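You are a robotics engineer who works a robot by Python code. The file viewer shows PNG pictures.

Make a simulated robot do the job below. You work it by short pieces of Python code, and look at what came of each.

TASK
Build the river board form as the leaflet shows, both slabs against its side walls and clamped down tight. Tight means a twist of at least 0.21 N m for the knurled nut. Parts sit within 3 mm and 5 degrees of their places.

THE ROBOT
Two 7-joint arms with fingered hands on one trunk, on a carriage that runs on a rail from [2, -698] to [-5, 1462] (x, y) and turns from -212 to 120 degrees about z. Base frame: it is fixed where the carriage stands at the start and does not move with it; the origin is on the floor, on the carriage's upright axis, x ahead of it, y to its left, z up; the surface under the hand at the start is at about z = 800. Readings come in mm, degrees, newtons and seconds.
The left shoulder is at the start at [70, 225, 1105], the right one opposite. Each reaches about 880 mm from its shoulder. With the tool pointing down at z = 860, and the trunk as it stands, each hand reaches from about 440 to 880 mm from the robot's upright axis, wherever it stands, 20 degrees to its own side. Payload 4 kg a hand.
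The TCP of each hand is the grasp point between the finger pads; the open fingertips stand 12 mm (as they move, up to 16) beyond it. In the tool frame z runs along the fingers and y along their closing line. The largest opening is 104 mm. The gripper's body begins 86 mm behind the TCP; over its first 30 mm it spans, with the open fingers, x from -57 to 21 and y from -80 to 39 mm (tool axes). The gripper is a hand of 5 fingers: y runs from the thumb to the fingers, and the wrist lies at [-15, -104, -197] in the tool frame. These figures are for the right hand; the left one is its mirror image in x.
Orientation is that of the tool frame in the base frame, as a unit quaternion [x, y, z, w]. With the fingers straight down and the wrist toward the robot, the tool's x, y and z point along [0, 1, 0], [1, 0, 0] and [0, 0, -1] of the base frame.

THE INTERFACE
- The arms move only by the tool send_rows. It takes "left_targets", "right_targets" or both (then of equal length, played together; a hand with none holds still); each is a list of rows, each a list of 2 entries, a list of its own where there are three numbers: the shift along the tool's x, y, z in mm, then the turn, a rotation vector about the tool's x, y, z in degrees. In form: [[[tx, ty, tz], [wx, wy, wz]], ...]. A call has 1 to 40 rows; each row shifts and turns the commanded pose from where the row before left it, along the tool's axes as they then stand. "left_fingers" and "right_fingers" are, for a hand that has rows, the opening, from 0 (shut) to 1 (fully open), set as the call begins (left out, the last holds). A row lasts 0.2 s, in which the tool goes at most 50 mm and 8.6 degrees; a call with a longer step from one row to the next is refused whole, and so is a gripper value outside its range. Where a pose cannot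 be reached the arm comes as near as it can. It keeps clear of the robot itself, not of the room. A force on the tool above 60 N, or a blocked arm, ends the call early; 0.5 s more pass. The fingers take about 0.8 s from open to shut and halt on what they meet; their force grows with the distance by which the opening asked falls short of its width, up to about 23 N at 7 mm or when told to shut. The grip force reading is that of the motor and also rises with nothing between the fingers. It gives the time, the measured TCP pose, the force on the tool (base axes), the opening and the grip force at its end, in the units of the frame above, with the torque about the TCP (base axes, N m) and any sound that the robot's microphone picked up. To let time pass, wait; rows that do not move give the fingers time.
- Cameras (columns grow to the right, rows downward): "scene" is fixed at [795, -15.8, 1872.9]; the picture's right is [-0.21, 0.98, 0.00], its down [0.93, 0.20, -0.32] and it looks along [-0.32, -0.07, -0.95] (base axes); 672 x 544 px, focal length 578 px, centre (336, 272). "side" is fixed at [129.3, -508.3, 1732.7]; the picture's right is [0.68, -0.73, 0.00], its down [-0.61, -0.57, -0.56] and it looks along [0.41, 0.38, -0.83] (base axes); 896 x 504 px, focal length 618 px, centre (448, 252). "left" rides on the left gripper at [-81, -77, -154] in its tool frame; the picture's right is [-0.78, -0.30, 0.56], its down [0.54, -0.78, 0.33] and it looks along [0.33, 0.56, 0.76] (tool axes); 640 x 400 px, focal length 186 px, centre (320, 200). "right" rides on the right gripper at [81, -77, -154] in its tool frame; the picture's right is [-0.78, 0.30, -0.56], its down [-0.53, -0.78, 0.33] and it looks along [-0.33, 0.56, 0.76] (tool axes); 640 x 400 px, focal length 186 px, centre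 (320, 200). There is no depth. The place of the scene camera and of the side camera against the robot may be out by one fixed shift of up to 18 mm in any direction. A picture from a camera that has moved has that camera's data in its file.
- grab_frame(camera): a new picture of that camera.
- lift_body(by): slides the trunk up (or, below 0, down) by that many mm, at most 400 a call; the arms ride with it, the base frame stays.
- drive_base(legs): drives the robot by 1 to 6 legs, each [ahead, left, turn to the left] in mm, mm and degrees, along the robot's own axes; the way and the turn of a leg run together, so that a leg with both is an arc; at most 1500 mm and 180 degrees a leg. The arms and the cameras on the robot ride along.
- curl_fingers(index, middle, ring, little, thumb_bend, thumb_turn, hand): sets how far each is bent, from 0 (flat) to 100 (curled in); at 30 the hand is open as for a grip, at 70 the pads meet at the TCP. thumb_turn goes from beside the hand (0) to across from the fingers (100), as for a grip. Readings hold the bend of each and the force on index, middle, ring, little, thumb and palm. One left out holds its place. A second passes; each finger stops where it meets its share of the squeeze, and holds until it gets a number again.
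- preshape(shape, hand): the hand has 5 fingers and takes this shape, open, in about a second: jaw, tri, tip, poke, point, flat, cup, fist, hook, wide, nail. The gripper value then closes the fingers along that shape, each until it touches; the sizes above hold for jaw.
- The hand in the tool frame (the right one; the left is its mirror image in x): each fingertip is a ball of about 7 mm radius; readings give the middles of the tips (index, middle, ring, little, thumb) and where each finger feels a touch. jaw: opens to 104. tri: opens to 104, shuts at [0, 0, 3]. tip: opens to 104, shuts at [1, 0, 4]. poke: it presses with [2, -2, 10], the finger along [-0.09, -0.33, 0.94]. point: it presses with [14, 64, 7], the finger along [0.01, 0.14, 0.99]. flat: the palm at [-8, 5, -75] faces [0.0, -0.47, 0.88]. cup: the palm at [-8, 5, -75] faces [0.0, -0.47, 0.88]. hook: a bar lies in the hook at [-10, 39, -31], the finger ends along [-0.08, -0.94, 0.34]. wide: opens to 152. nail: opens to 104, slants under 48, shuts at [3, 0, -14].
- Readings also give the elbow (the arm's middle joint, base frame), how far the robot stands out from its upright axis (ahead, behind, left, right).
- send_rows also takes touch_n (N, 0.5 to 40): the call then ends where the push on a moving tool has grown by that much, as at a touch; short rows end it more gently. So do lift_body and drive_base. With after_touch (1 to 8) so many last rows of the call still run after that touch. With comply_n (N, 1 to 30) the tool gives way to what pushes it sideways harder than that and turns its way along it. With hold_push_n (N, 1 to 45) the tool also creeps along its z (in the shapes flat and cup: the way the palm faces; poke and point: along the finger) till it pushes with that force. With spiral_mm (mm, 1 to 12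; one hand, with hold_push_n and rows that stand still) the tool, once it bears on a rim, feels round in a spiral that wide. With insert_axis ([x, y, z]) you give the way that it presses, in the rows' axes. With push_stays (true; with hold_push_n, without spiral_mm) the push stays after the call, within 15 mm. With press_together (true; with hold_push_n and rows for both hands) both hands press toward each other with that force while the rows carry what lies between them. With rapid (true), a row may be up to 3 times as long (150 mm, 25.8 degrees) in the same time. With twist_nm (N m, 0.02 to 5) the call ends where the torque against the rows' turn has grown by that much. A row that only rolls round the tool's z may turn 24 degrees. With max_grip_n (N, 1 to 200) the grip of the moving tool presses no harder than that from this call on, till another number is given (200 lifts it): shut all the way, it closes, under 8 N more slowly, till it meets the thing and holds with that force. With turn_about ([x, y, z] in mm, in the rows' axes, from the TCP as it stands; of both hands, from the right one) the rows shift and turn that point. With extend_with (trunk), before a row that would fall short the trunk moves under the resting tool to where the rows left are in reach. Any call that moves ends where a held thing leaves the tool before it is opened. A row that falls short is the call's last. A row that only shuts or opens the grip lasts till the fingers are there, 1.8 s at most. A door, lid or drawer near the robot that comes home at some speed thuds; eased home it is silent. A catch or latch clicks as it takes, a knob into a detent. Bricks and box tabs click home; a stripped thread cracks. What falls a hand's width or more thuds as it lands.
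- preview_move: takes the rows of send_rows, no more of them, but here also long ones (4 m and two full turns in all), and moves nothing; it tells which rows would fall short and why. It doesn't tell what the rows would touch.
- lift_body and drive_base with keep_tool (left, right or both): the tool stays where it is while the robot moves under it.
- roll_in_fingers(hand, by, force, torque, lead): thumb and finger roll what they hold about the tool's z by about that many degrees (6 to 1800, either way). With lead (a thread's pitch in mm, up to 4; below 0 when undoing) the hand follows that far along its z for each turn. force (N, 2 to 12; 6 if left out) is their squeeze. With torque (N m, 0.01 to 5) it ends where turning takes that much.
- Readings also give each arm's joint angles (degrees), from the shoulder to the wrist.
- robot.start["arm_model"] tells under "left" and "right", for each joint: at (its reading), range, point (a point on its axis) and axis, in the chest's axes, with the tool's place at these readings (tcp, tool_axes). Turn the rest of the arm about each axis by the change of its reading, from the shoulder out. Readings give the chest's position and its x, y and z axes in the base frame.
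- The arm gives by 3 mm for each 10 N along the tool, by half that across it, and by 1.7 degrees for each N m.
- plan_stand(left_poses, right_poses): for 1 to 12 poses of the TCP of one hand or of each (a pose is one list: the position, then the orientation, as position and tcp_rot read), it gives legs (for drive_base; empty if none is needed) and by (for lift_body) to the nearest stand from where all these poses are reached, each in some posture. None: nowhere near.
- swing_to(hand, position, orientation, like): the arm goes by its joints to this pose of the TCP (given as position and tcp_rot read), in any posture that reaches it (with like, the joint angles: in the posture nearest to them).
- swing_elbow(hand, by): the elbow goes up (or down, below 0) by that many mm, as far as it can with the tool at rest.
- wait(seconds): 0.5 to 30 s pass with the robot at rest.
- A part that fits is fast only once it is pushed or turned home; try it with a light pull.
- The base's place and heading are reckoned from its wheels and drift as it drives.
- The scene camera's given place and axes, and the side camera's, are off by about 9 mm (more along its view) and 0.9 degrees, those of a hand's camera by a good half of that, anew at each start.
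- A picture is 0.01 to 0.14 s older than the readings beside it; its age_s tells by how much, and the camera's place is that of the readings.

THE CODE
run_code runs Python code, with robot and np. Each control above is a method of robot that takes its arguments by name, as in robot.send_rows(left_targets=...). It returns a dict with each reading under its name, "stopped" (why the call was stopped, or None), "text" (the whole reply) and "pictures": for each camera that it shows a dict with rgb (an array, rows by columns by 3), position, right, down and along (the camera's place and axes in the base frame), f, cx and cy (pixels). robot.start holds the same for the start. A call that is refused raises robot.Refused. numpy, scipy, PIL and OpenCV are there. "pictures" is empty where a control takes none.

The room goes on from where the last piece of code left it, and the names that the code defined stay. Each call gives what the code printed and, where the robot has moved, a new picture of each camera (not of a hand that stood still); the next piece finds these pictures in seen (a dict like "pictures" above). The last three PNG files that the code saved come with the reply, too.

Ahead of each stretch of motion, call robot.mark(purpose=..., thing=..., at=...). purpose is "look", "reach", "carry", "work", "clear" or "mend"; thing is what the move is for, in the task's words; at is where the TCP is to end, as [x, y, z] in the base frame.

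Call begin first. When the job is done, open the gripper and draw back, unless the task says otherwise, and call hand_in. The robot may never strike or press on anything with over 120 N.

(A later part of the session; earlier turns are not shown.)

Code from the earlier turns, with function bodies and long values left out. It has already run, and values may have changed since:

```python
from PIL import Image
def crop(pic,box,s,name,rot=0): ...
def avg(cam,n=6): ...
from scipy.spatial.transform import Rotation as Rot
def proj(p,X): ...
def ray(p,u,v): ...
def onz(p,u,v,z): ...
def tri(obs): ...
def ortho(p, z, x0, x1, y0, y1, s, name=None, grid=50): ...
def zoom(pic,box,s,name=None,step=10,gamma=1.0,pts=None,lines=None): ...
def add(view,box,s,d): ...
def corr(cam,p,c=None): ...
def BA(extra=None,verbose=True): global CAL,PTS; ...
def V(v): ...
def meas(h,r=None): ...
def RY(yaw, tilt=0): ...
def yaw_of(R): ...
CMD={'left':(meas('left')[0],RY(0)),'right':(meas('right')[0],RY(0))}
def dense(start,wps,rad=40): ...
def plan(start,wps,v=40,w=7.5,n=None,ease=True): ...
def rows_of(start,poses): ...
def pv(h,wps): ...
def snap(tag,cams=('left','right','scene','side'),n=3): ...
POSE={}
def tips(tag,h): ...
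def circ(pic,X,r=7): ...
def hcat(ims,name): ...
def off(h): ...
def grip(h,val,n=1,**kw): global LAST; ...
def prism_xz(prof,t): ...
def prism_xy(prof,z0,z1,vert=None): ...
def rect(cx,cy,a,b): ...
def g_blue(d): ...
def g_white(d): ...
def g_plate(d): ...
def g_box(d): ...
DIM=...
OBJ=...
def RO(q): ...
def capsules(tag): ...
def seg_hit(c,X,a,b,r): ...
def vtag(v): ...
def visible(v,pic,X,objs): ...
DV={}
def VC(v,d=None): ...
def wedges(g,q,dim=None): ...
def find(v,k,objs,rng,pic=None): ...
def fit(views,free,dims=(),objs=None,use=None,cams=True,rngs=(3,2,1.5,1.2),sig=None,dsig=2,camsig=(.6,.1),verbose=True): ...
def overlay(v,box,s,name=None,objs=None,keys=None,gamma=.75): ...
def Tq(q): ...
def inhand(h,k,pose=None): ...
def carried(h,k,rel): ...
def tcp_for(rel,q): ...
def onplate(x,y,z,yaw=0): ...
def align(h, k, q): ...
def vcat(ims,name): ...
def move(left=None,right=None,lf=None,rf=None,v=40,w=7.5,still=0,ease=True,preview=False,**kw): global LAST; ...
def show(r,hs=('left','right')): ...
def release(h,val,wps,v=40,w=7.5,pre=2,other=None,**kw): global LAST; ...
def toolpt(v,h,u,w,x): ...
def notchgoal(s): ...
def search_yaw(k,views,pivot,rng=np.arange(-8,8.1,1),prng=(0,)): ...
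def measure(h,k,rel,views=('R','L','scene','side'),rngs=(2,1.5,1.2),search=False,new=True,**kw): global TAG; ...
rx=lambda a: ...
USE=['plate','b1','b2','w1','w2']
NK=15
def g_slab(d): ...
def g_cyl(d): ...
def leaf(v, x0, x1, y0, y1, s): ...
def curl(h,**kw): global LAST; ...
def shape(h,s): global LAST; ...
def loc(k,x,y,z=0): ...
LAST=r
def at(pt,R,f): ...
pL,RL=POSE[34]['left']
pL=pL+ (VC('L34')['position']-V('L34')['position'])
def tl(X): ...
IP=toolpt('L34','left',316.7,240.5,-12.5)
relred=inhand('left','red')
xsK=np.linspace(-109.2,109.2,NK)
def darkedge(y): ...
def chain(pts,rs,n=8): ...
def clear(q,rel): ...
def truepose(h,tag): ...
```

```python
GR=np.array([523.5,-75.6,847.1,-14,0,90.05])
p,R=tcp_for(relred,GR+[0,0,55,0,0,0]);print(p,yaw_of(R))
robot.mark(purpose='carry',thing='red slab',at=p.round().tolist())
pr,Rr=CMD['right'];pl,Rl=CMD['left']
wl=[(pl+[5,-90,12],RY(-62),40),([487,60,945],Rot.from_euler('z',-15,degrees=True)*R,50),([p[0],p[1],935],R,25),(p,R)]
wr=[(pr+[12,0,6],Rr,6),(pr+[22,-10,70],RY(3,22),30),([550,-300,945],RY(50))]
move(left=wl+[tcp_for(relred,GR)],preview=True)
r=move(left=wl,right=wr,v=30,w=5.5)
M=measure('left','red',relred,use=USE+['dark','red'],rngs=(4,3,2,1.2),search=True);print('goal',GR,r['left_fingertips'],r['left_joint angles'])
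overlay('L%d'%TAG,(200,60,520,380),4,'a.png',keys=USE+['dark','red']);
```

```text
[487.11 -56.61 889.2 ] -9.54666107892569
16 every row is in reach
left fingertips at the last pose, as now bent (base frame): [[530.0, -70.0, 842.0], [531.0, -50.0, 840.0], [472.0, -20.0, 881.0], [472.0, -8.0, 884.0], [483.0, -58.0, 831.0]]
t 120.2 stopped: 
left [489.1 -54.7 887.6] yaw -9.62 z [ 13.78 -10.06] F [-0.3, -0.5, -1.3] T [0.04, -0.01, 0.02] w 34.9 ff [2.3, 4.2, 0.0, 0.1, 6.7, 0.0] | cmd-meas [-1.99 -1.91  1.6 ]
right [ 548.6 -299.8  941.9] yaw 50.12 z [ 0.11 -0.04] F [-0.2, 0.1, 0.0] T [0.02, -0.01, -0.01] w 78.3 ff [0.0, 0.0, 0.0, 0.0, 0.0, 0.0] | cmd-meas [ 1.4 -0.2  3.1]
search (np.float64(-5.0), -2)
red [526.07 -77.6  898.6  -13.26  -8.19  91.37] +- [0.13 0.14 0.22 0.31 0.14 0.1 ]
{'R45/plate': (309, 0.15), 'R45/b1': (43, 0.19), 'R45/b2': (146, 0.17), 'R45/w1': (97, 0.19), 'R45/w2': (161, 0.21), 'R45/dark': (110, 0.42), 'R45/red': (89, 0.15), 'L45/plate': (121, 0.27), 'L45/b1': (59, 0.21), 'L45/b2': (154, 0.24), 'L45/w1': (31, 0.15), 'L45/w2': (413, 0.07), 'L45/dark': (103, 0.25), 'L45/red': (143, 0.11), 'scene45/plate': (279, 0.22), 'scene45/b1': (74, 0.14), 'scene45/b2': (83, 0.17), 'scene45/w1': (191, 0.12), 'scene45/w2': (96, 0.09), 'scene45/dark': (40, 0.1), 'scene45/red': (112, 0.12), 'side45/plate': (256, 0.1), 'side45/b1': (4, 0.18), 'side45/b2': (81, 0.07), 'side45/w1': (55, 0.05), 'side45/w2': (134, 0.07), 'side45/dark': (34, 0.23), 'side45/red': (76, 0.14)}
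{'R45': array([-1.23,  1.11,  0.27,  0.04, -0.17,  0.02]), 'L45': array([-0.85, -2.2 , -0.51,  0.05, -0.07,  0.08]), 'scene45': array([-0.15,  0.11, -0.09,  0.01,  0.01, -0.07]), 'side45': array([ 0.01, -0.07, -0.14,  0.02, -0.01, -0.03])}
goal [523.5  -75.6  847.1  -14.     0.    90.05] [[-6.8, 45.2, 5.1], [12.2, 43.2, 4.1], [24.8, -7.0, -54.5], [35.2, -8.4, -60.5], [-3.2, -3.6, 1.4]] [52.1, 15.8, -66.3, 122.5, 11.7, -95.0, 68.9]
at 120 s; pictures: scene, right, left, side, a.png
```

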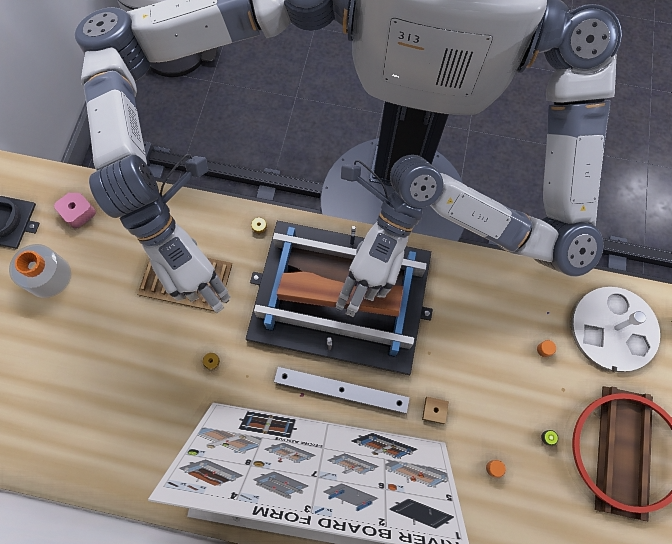

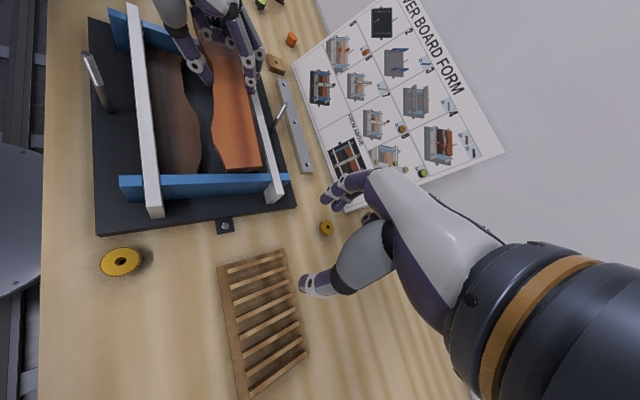

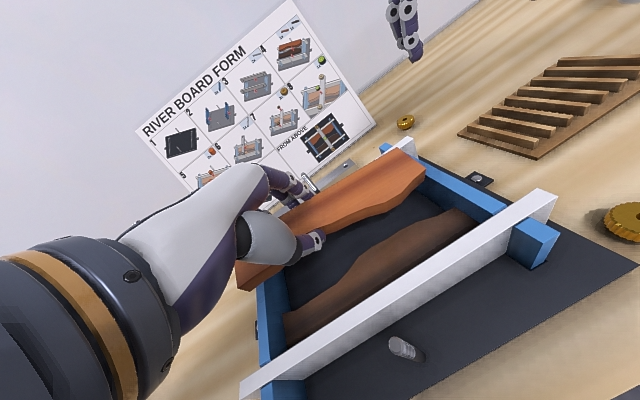

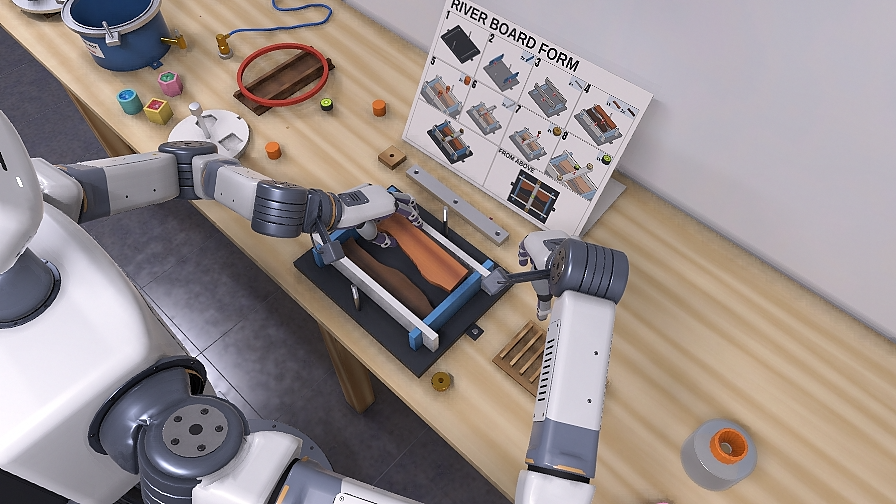

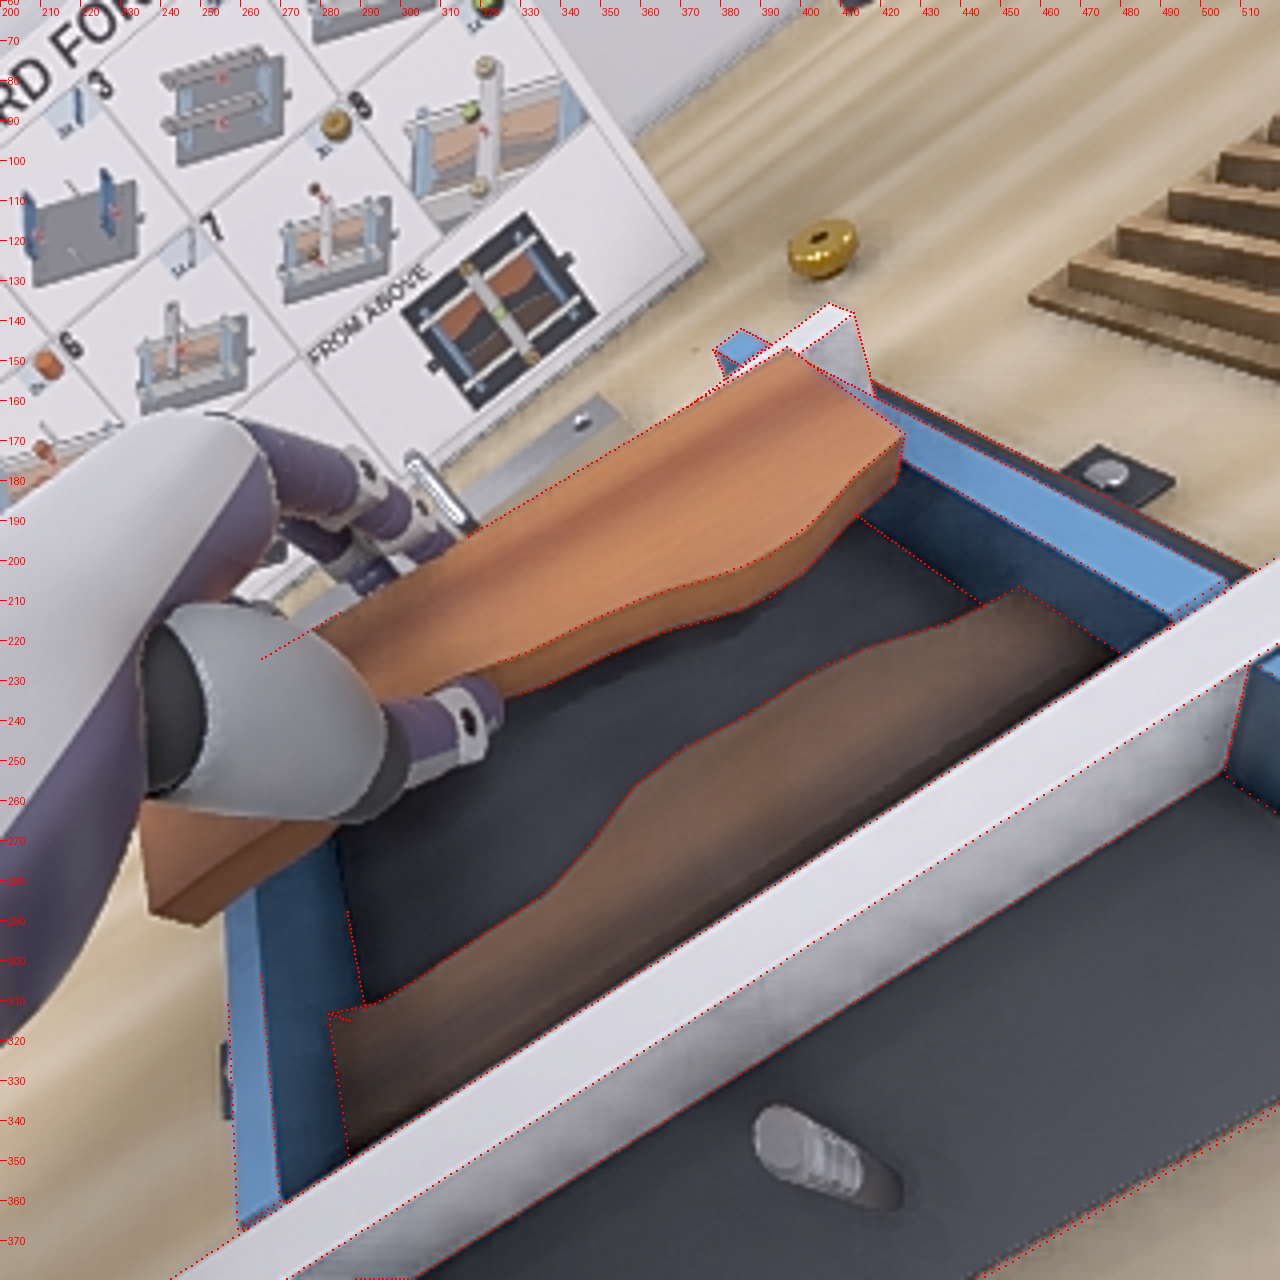

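```python
relred=inhand('left','red');pT,RT=truepose('left',TAG);reltrue=inhand('left','red',(pT,RT));print(reltrue[0],'tips in slab frame',reltrue[1].inv().apply(np.array(LAST['left_fingertips'])[[0,1,4]]-reltrue[0]))
for tilt in(10,14,18):
    best=None
    for x in np.arange(515,545,.5):
        q=np.array([x,-75.6,835,-tilt,0,90.]);q[2]-=clear(q,reltrue)[3];c=clear(q,reltrue)
        if best is None or min(c[:3])>min(best[1][:3]): best=(q,c)
    print(tilt,best[0],np.round(best[1][:5],1),best[1][5])
    if tilt==14: GR=best[0]
g=GR.copy();g[2]=894;g[4]=-1.5;g[1]=-76.0
tg,rel=align('left','red',g)
r=move(left=[tg],v=5,w=2,ease=False)
M=measure('left','red',rel,use=USE+['dark','red'],rngs=(4,3,2,1.2),search=True,verbose=False);print(OBJ['red'][1],'goal',GR,r['left_fingertips'])
E=wedges('red',OBJ['red'][1]).reshape(-1,3);print('y extent',E[:,1].min(),E[:,1].max(),'low',E[:,2].min())
reltrue=inhand('left','red',truepose('left',TAG));print('tips in slab frame',reltrue[1].inv().apply(np.array(LAST['left_fingertips'])[[0,1,4]]-reltrue[0]))
```

```text
[-15.61  39.87   4.23] tips in slab frame [[ 7.22 -6.67 -3.17]
 [25.65 -7.69 -8.19]
 [18.8  41.   -4.12]]
10 [522.5  -75.6  843.71 -10.     0.    90.  ] [ 0.8  2.5  1.1  0.  45.3] [486.7  -53.87 833.82]
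14 [522.5 -75.6 847.1 -14.    0.   90. ] [ 1.5  2.3  1.9  0.  46. ] [487.48 -53.87 834.73]
18 [522.5  -75.6  850.33 -18.     0.    90.  ] [ 2.4  1.9  2.9  0.  46.7] [488.43 -53.87 835.55]
t 121.5 stopped: 
left [485.1 -53.9 880.7] yaw -9.34 z [ 14.18 -16.85] F [0.3, 0.5, -1.3] T [0.04, 0.01, 0.02] w 34.9 ff [2.2, 4.3, 0.1, 0.0, 6.8, 0.0] | cmd-meas [-0.81 -1.67  0.74]
search (np.float64(-1.0), -2)
[523.42 -75.42 894.22 -13.91  -1.96  89.83] goal [522.5 -75.6 847.1 -14.    0.   90. ] [[-6.8, 45.2, 5.1], [12.2, 43.2, 4.1], [24.8, -7.0, -54.5], [35.2, -8.4, -60.5], [-3.2, -3.6, 1.4]]
y extent -184.53106187696648 34.90348359058267 low 859.979701216939
tips in slab frame [[ 6.44 -5.54 -1.88]
 [24.82 -6.56 -7.09]
 [18.01 42.14 -2.97]]
at 122 s; pictures: scene, left, side
```

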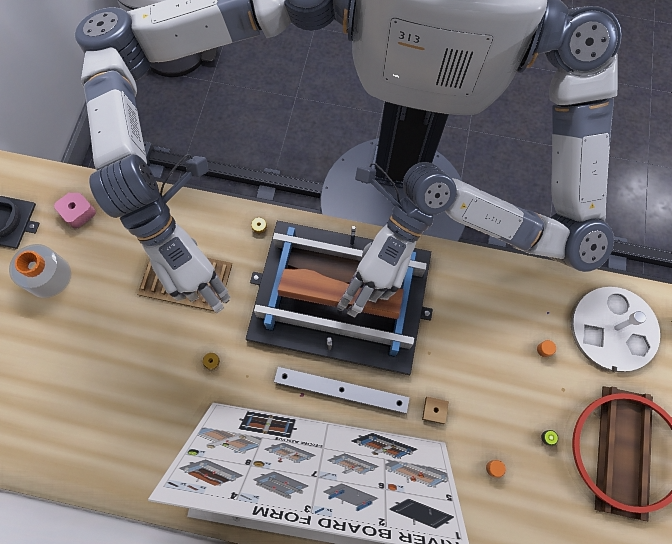

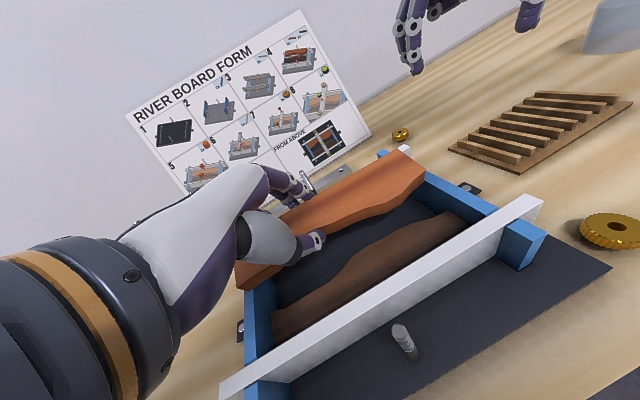

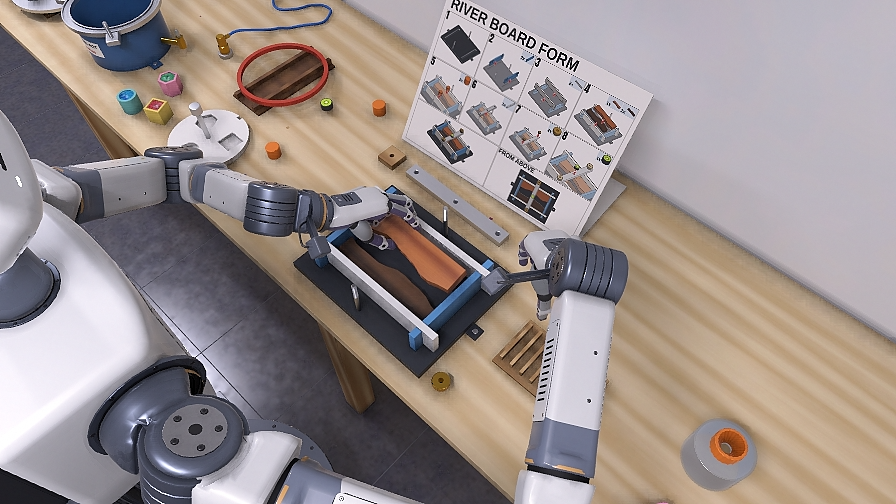

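```python
g=GR.copy();g[2]=892.5;g[4]=-0.8;g[1]=-76.1;g[0]=522.7
tg,rel=align('left','red',g);p,R=tg
r=move(left=[(p,R,.3),(p+[0,0,-11],R)],v=4,w=1.2,ease=False,touch_n=2.5)
M=measure('left','red',rel,use=USE+['dark','red'],rngs=(4,3,2,1.2),search=True,verbose=False);print(OBJ['red'][1],'goal',GR,r['left_fingertips'])
E=wedges('red',OBJ['red'][1]).reshape(-1,3);print('y extent',E[:,1].min(),E[:,1].max(),'low',E[:,2].min())
```

```text
t 122.8 stopped: 
left [484.4 -55.2 867.4] yaw -8.42 z [ 14.59 -17.48] F [-0.3, 0.0, -1.3] T [0.02, 0.02, 0.03] w 34.9 ff [2.2, 4.2, 0.0, 0.0, 6.7, 0.1] | cmd-meas [-0.87 -1.44  0.83]
search (np.float64(-2.0), -2)
[521.36 -75.49 881.42 -14.12  -1.78  90.52] goal [522.5 -75.6 847.1 -14.    0.   90. ] [[-6.8, 45.2, 5.1], [12.2, 43.2, 4.1], [24.8, -7.0, -54.5], [35.2, -8.4, -60.5], [-2.0, -4.6, 2.3]]
y extent -184.66588959139534 34.268587719646106 low 847.2045980291458
at 123 s; pictures: scene, left, side
```

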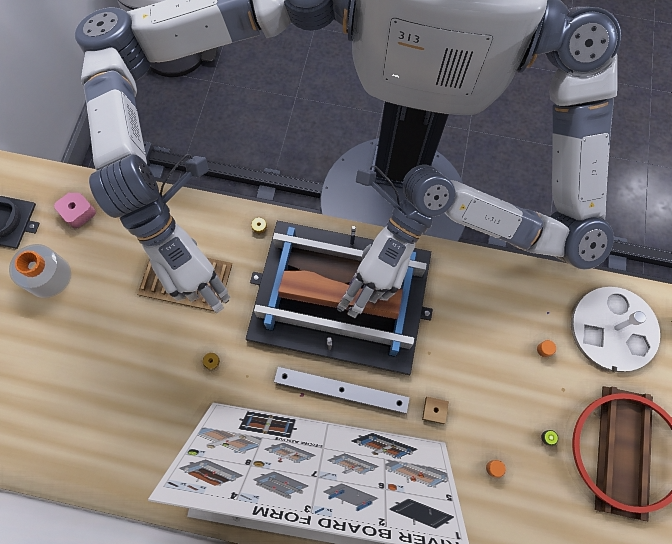

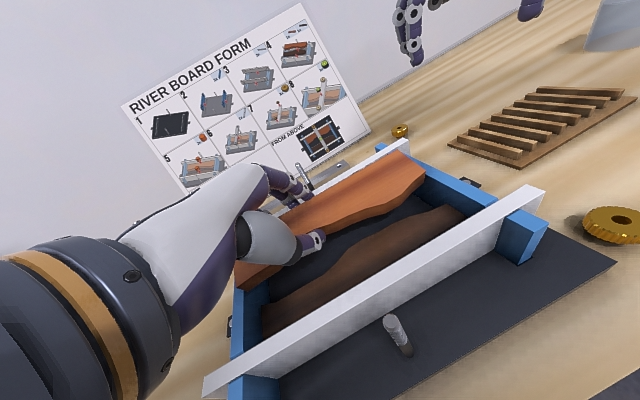

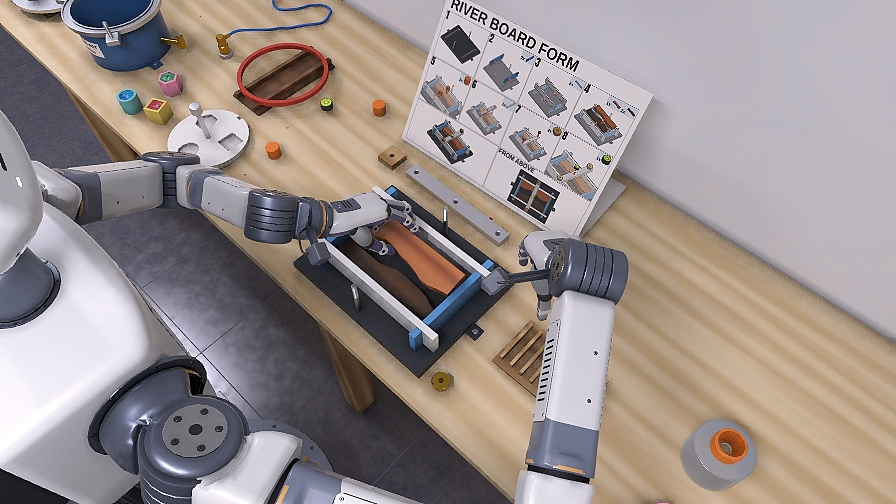

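```python
g=GR.copy();g[2]=870;g[4]=-1.0;g[1]=-75.8;g[0]=522.8;g[5]=90.3
tg,rel=align('left','red',g);p,R=tg
print('cam',p+[0,0,-23]+R.apply([-81,-77,-154]),'wrist',p+[0,0,-23]+R.apply([15,-104,-197]),LAST['left_elbow'])
r=move(left=[(p,R,1),(p+[0,0,-24],R)],v=4,w=1.2,ease=False,touch_n=2.5)
M=measure('left','red',rel,use=USE+['dark','red'],rngs=(4,3,2,1.2),search=True,verbose=False);print(OBJ['red'][1],'goal',GR,r['left_fingertips'])
E=wedges('red',OBJ['red'][1]).reshape(-1,3);print('y extent',E[:,1].min(),E[:,1].max(),'low',E[:,2].min())
print(np.round(clear(OBJ['red'][1],inhand('left','red',truepose('left',TAG)))[:5],1))
overlay('L%d'%TAG,(200,100,520,380),4,'a.png',keys=USE+['dark','red']);
```

```text
cam [355.06 -72.6  971.71] wrist [340.57  34.9  976.92] [309.0, 325.9, 881.3]
t 125.0 stopped: 
left [485.7 -53.5 831.9] yaw -8.66 z [ 14.57 -18.48] F [0.4, 0.4, 0.6] T [-0.01, 0.01, 0.0] w 34.9 ff [2.6, 4.5, 0.0, 0.0, 6.8, 0.0] | cmd-meas [-0.68 -3.5   0.71]
search (np.float64(-1.0), 0)
[523.22 -75.51 846.76 -13.24   0.13  90.  ] goal [522.5 -75.6 847.1 -14.    0.   90. ] [[-6.8, 45.2, 5.1], [12.2, 43.2, 4.1], [24.8, -7.0, -54.5], [35.2, -8.4, -60.5], [-2.8, -3.3, 1.4]]
y extent -184.75592746101526 33.66246840761738 low 815.3429708039461
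[ 1.7  1.8  2.4  0.4 46.2]
at 125 s; pictures: scene, left, side, a.png
```

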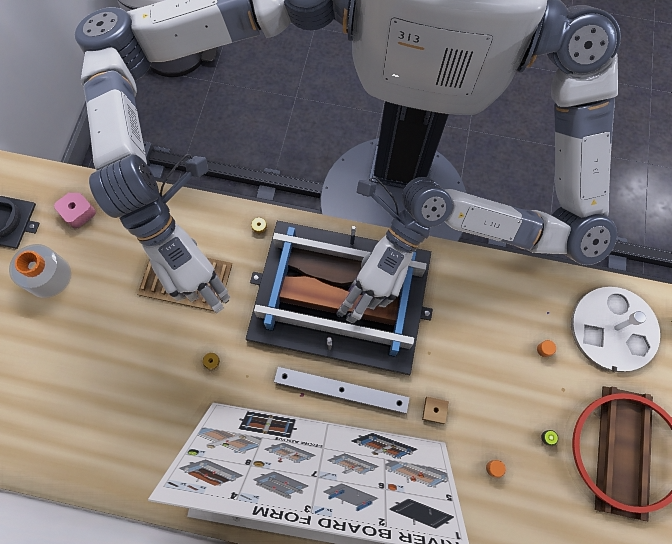

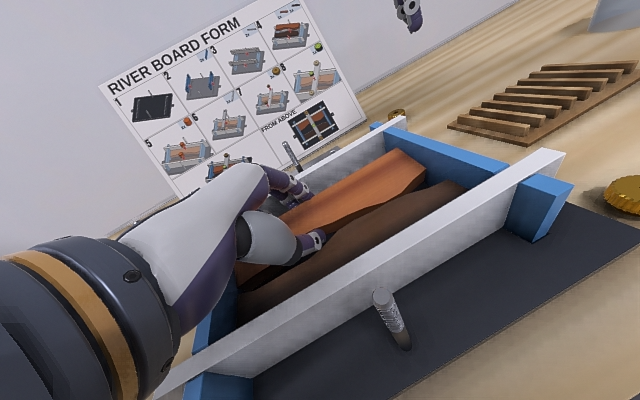

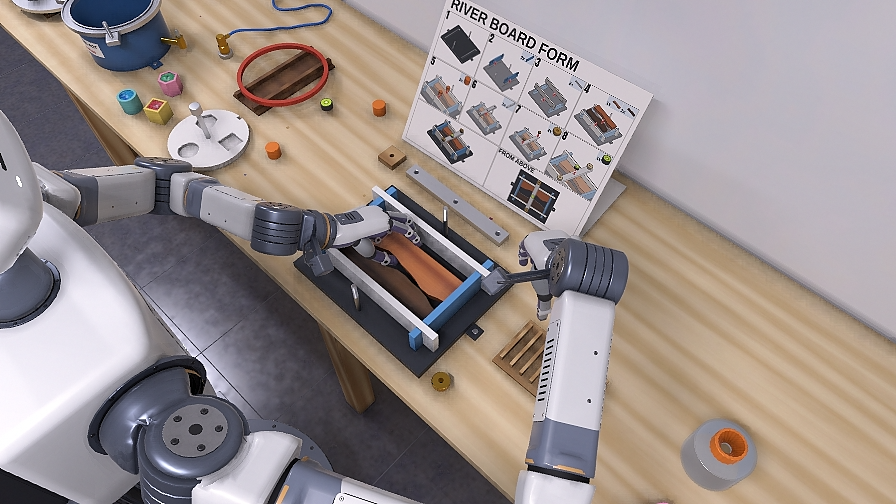

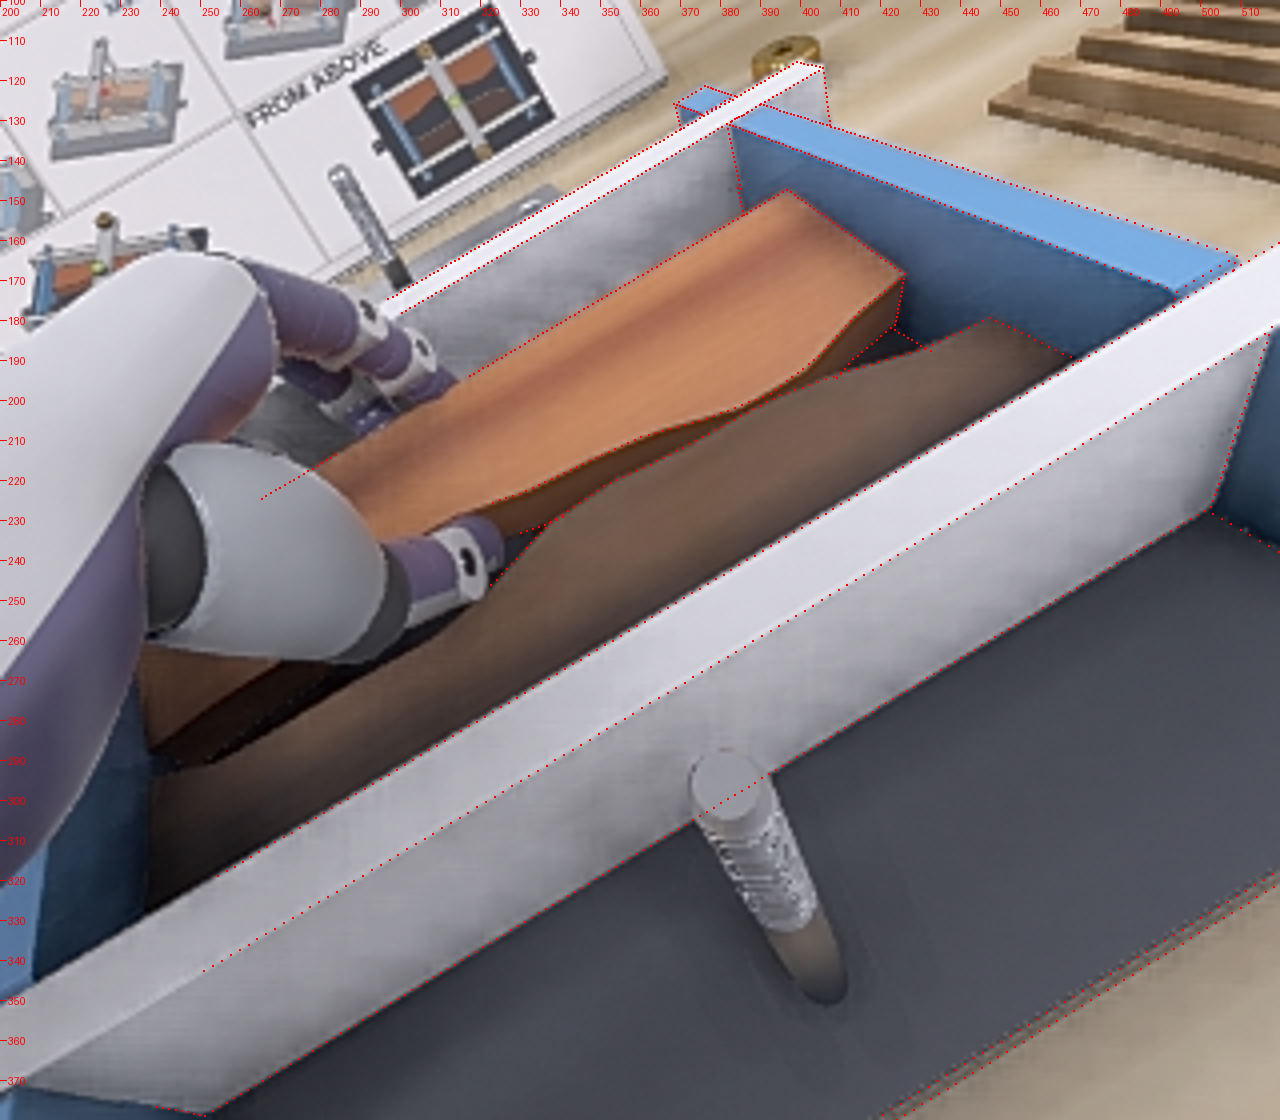

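```python
Image.fromarray(V('L48')['rgb']).resize((1280,800),Image.BICUBIC).save('a.png')
Image.fromarray(V('scene48')['rgb']).resize((1344,1088),Image.BICUBIC).save('b.png')
Image.fromarray(V('side48')['rgb']).resize((1344,756),Image.BICUBIC).save('c.png')
print(OBJ.keys(), {k:np.round(OBJ[k][1],1) for k in OBJ})
```

```text
dict_keys(['plate', 'b1', 'b2', 'w1', 'w2', 'bar', 'red', 'dark', 'p1', 'p2']) {'plate': array([485.5, -75.7, 814.9,  -0. ,  -0. ,  -0.1]), 'b1': array([485. ,  40.5, 860.5,   0. ,   0. ,   0.1]), 'b2': array([ 485.4, -191.7,  860.8,    0. ,    0. ,    0. ]), 'w1': array([556.4, -75.4, 860.5,   0. ,   0. , -90. ]), 'w2': array([413.6, -75.9, 860. ,   0. ,   0. , -90. ]), 'bar': array([660.5, -38.3, 813.9,  -0. ,  -0. ,  88.9]), 'red': array([523.2, -75.5, 846.8, -13.2,   0.1,  90. ]), 'dark': array([419.8, -76.4, 835.4,   0. ,   0. , -90. ]), 'p1': array([508.1, 318.3, 824.2,  -0. ,   0. ,   0. ]), 'p2': array([737.3, 251. , 823.8,  -0. ,  -0. ,   0. ])}
at 125 s; pictures: a.png, b.png, c.png
```

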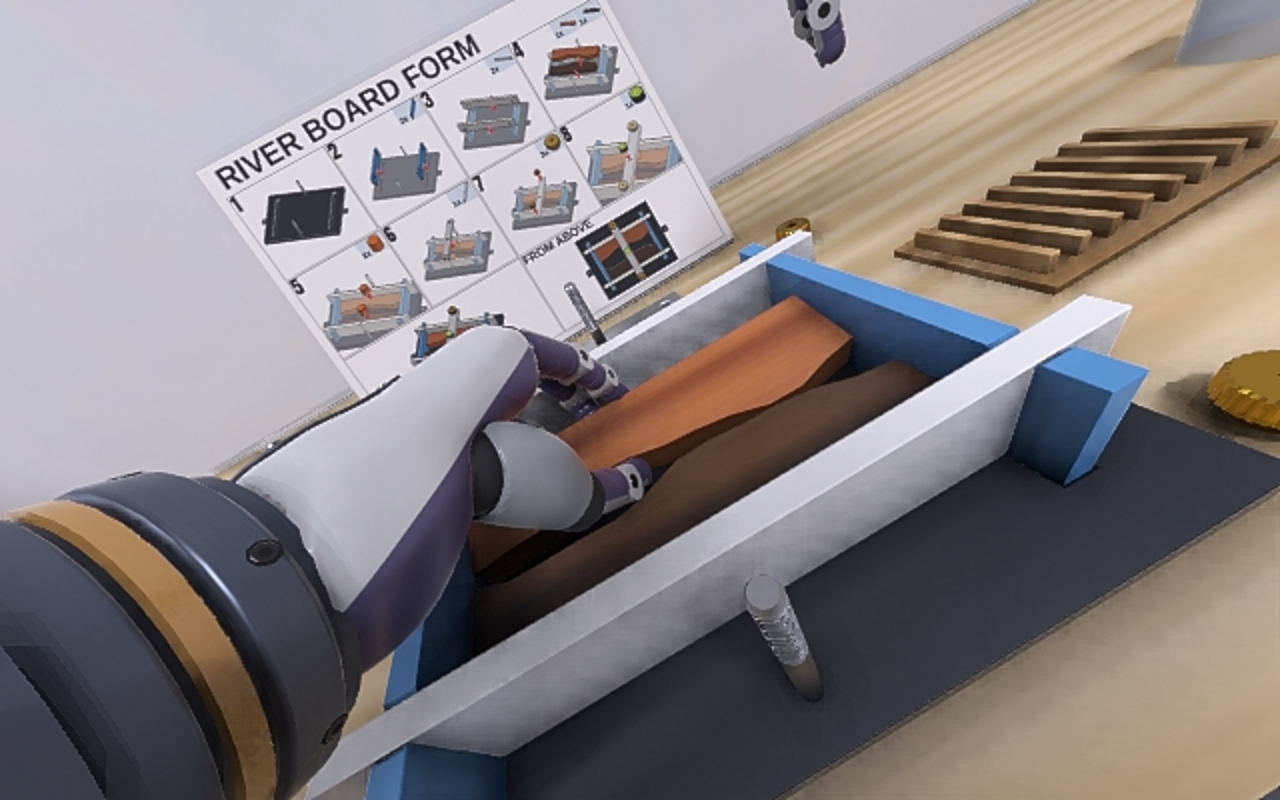

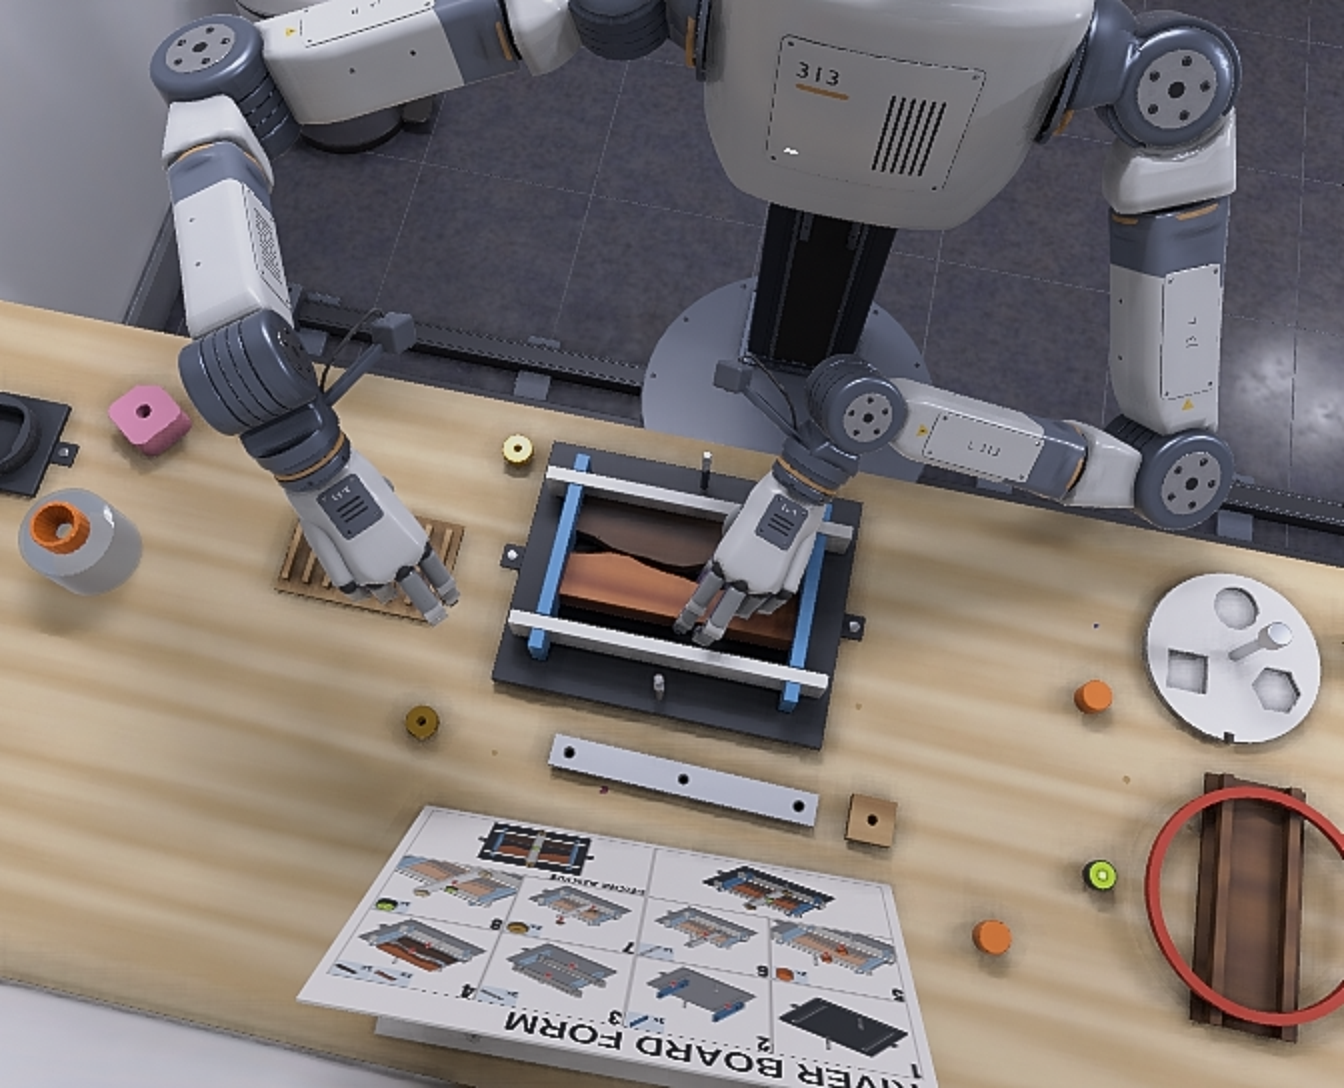

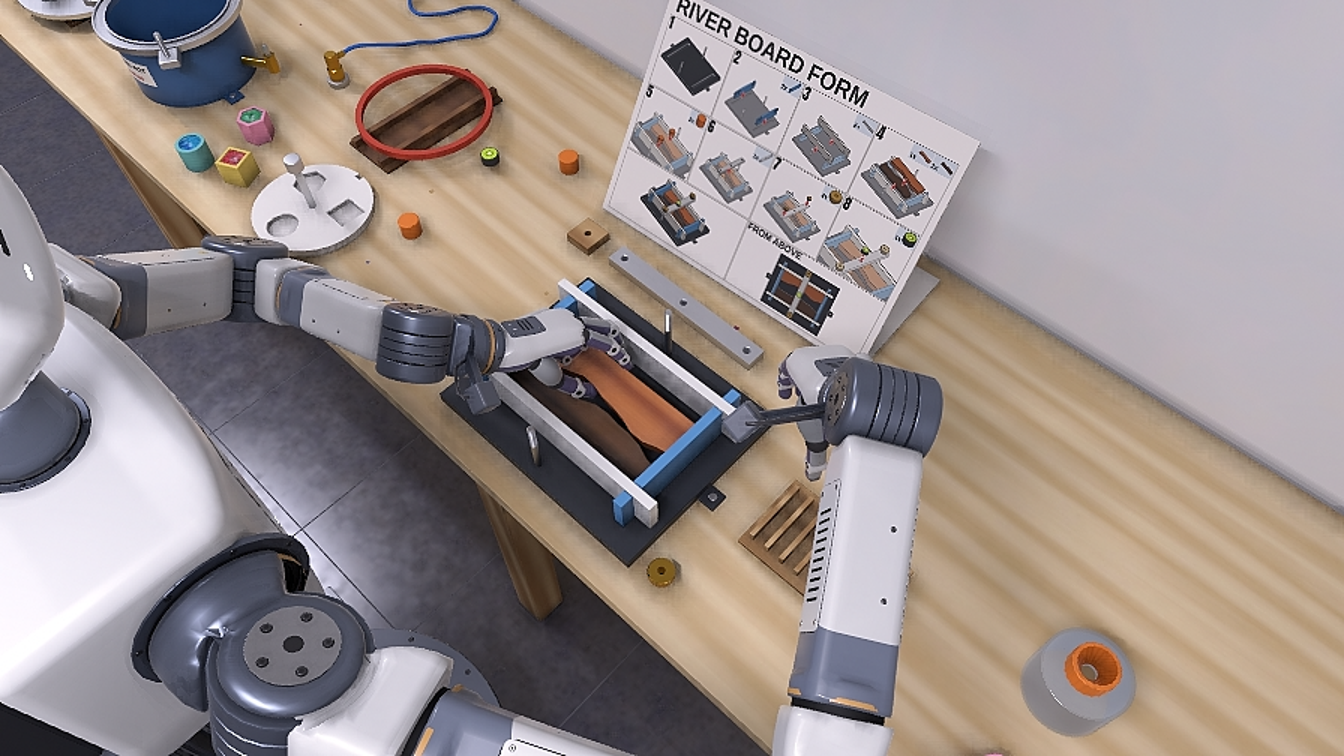

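```python
p,R=meas('left')
for t in LAST['left_fingertips']: print(np.round(p+R.apply(t),1))
print([ (y,round(darkedge(y),1)) for y in range(-90,-30,5)])
robot.mark(purpose='clear',thing='red slab',at=[484,-55,872])
curl('left',thumb_bend=70)
measure('left','red',None,rngs=(4,3,2,1.5),use=USE+['dark'])
print(OBJ['red'][1])
overlay('L'+str(TAG),(200,80,520,330),4,'a.png',keys=['red','dark'])
overlay('R'+str(TAG),(0,0,640,400),2,'b.png',keys=['red','dark'])
```

```text
[527.9 -68.  843.2]
[530.1 -49.6 838.4]
[471.  -11.7 872.8]
[470.6   0.1 875.1]
[482.3 -56.1 830.3]
[(-90, np.float64(471.7)), (-85, np.float64(471.3)), (-80, np.float64(470.9)), (-75, np.float64(470.0)), (-70, np.float64(468.1)), (-65, np.float64(466.1)), (-60, np.float64(464.3)), (-55, np.float64(462.8)), (-50, np.float64(461.2)), (-45, np.float64(459.8)), (-40, np.float64(459.5)), (-35, np.float64(459.3))]
t 126.2 stopped: 
left [489.5 -52.4 835.6] yaw -8.50 z [ 14.69 -18.39] F [6.6, 4.1, 6.1] T [0.04, 0.21, -0.11] w 46.0 ff [0.1, 0.0, 0.0, 0.1, 8.8, 0.1] | cmd-meas [-4.48 -4.6  -2.99]
[39.0, 43.0, 95.0, 95.0, 68.0, 100.0] [[-6.8, 45.2, 5.1], [11.2, 41.9, 3.9], [24.8, -7.0, -54.5], [35.2, -8.4, -60.5], [-0.1, -13.6, 4.1]]
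red [523.22 -75.51 846.76 -13.24   0.13  90.  ] +- [5. 5. 5. 3. 3. 3.]
{'R49/plate': (324, 0.16), 'R49/b1': (28, 0.12), 'R49/b2': (146, 0.15), 'R49/w1': (150, 0.13), 'R49/w2': (139, 0.22), 'R49/dark': (72, 0.5), 'L49/plate': (250, 0.16), 'L49/b2': (191, 0.21), 'L49/w1': (107, 0.18), 'L49/w2': (431, 0.16), 'L49/dark': (65, 0.32), 'scene49/plate': (280, 0.22), 'scene49/b1': (59, 0.1), 'scene49/b2': (95, 0.15), 'scene49/w1': (192, 0.1), 'scene49/w2': (95, 0.1), 'scene49/dark': (69, 0.1), 'side49/plate': (252, 0.09), 'side49/b1': (20, 0.17), 'side49/b2': (81, 0.07), 'side49/w1': (123, 0.05), 'side49/w2': (135, 0.08), 'side49/dark': (22, 0.3)}
{'R49': array([-0.39,  0.54, -0.01,  0.01, -0.01,  0.12]), 'L49': array([-1.71, -2.89,  0.94, -0.02,  0.25,  0.06]), 'scene49': array([-0.12,  0.13, -0.16,  0.01,  0.01, -0.07]), 'side49': array([-0.02,  0.01, -0.13,  0.02, -0.02, -0.03])}
[523.22 -75.51 846.76 -13.24   0.13  90.  ]
at 126 s; pictures: scene, left, side, a.png, b.png
```

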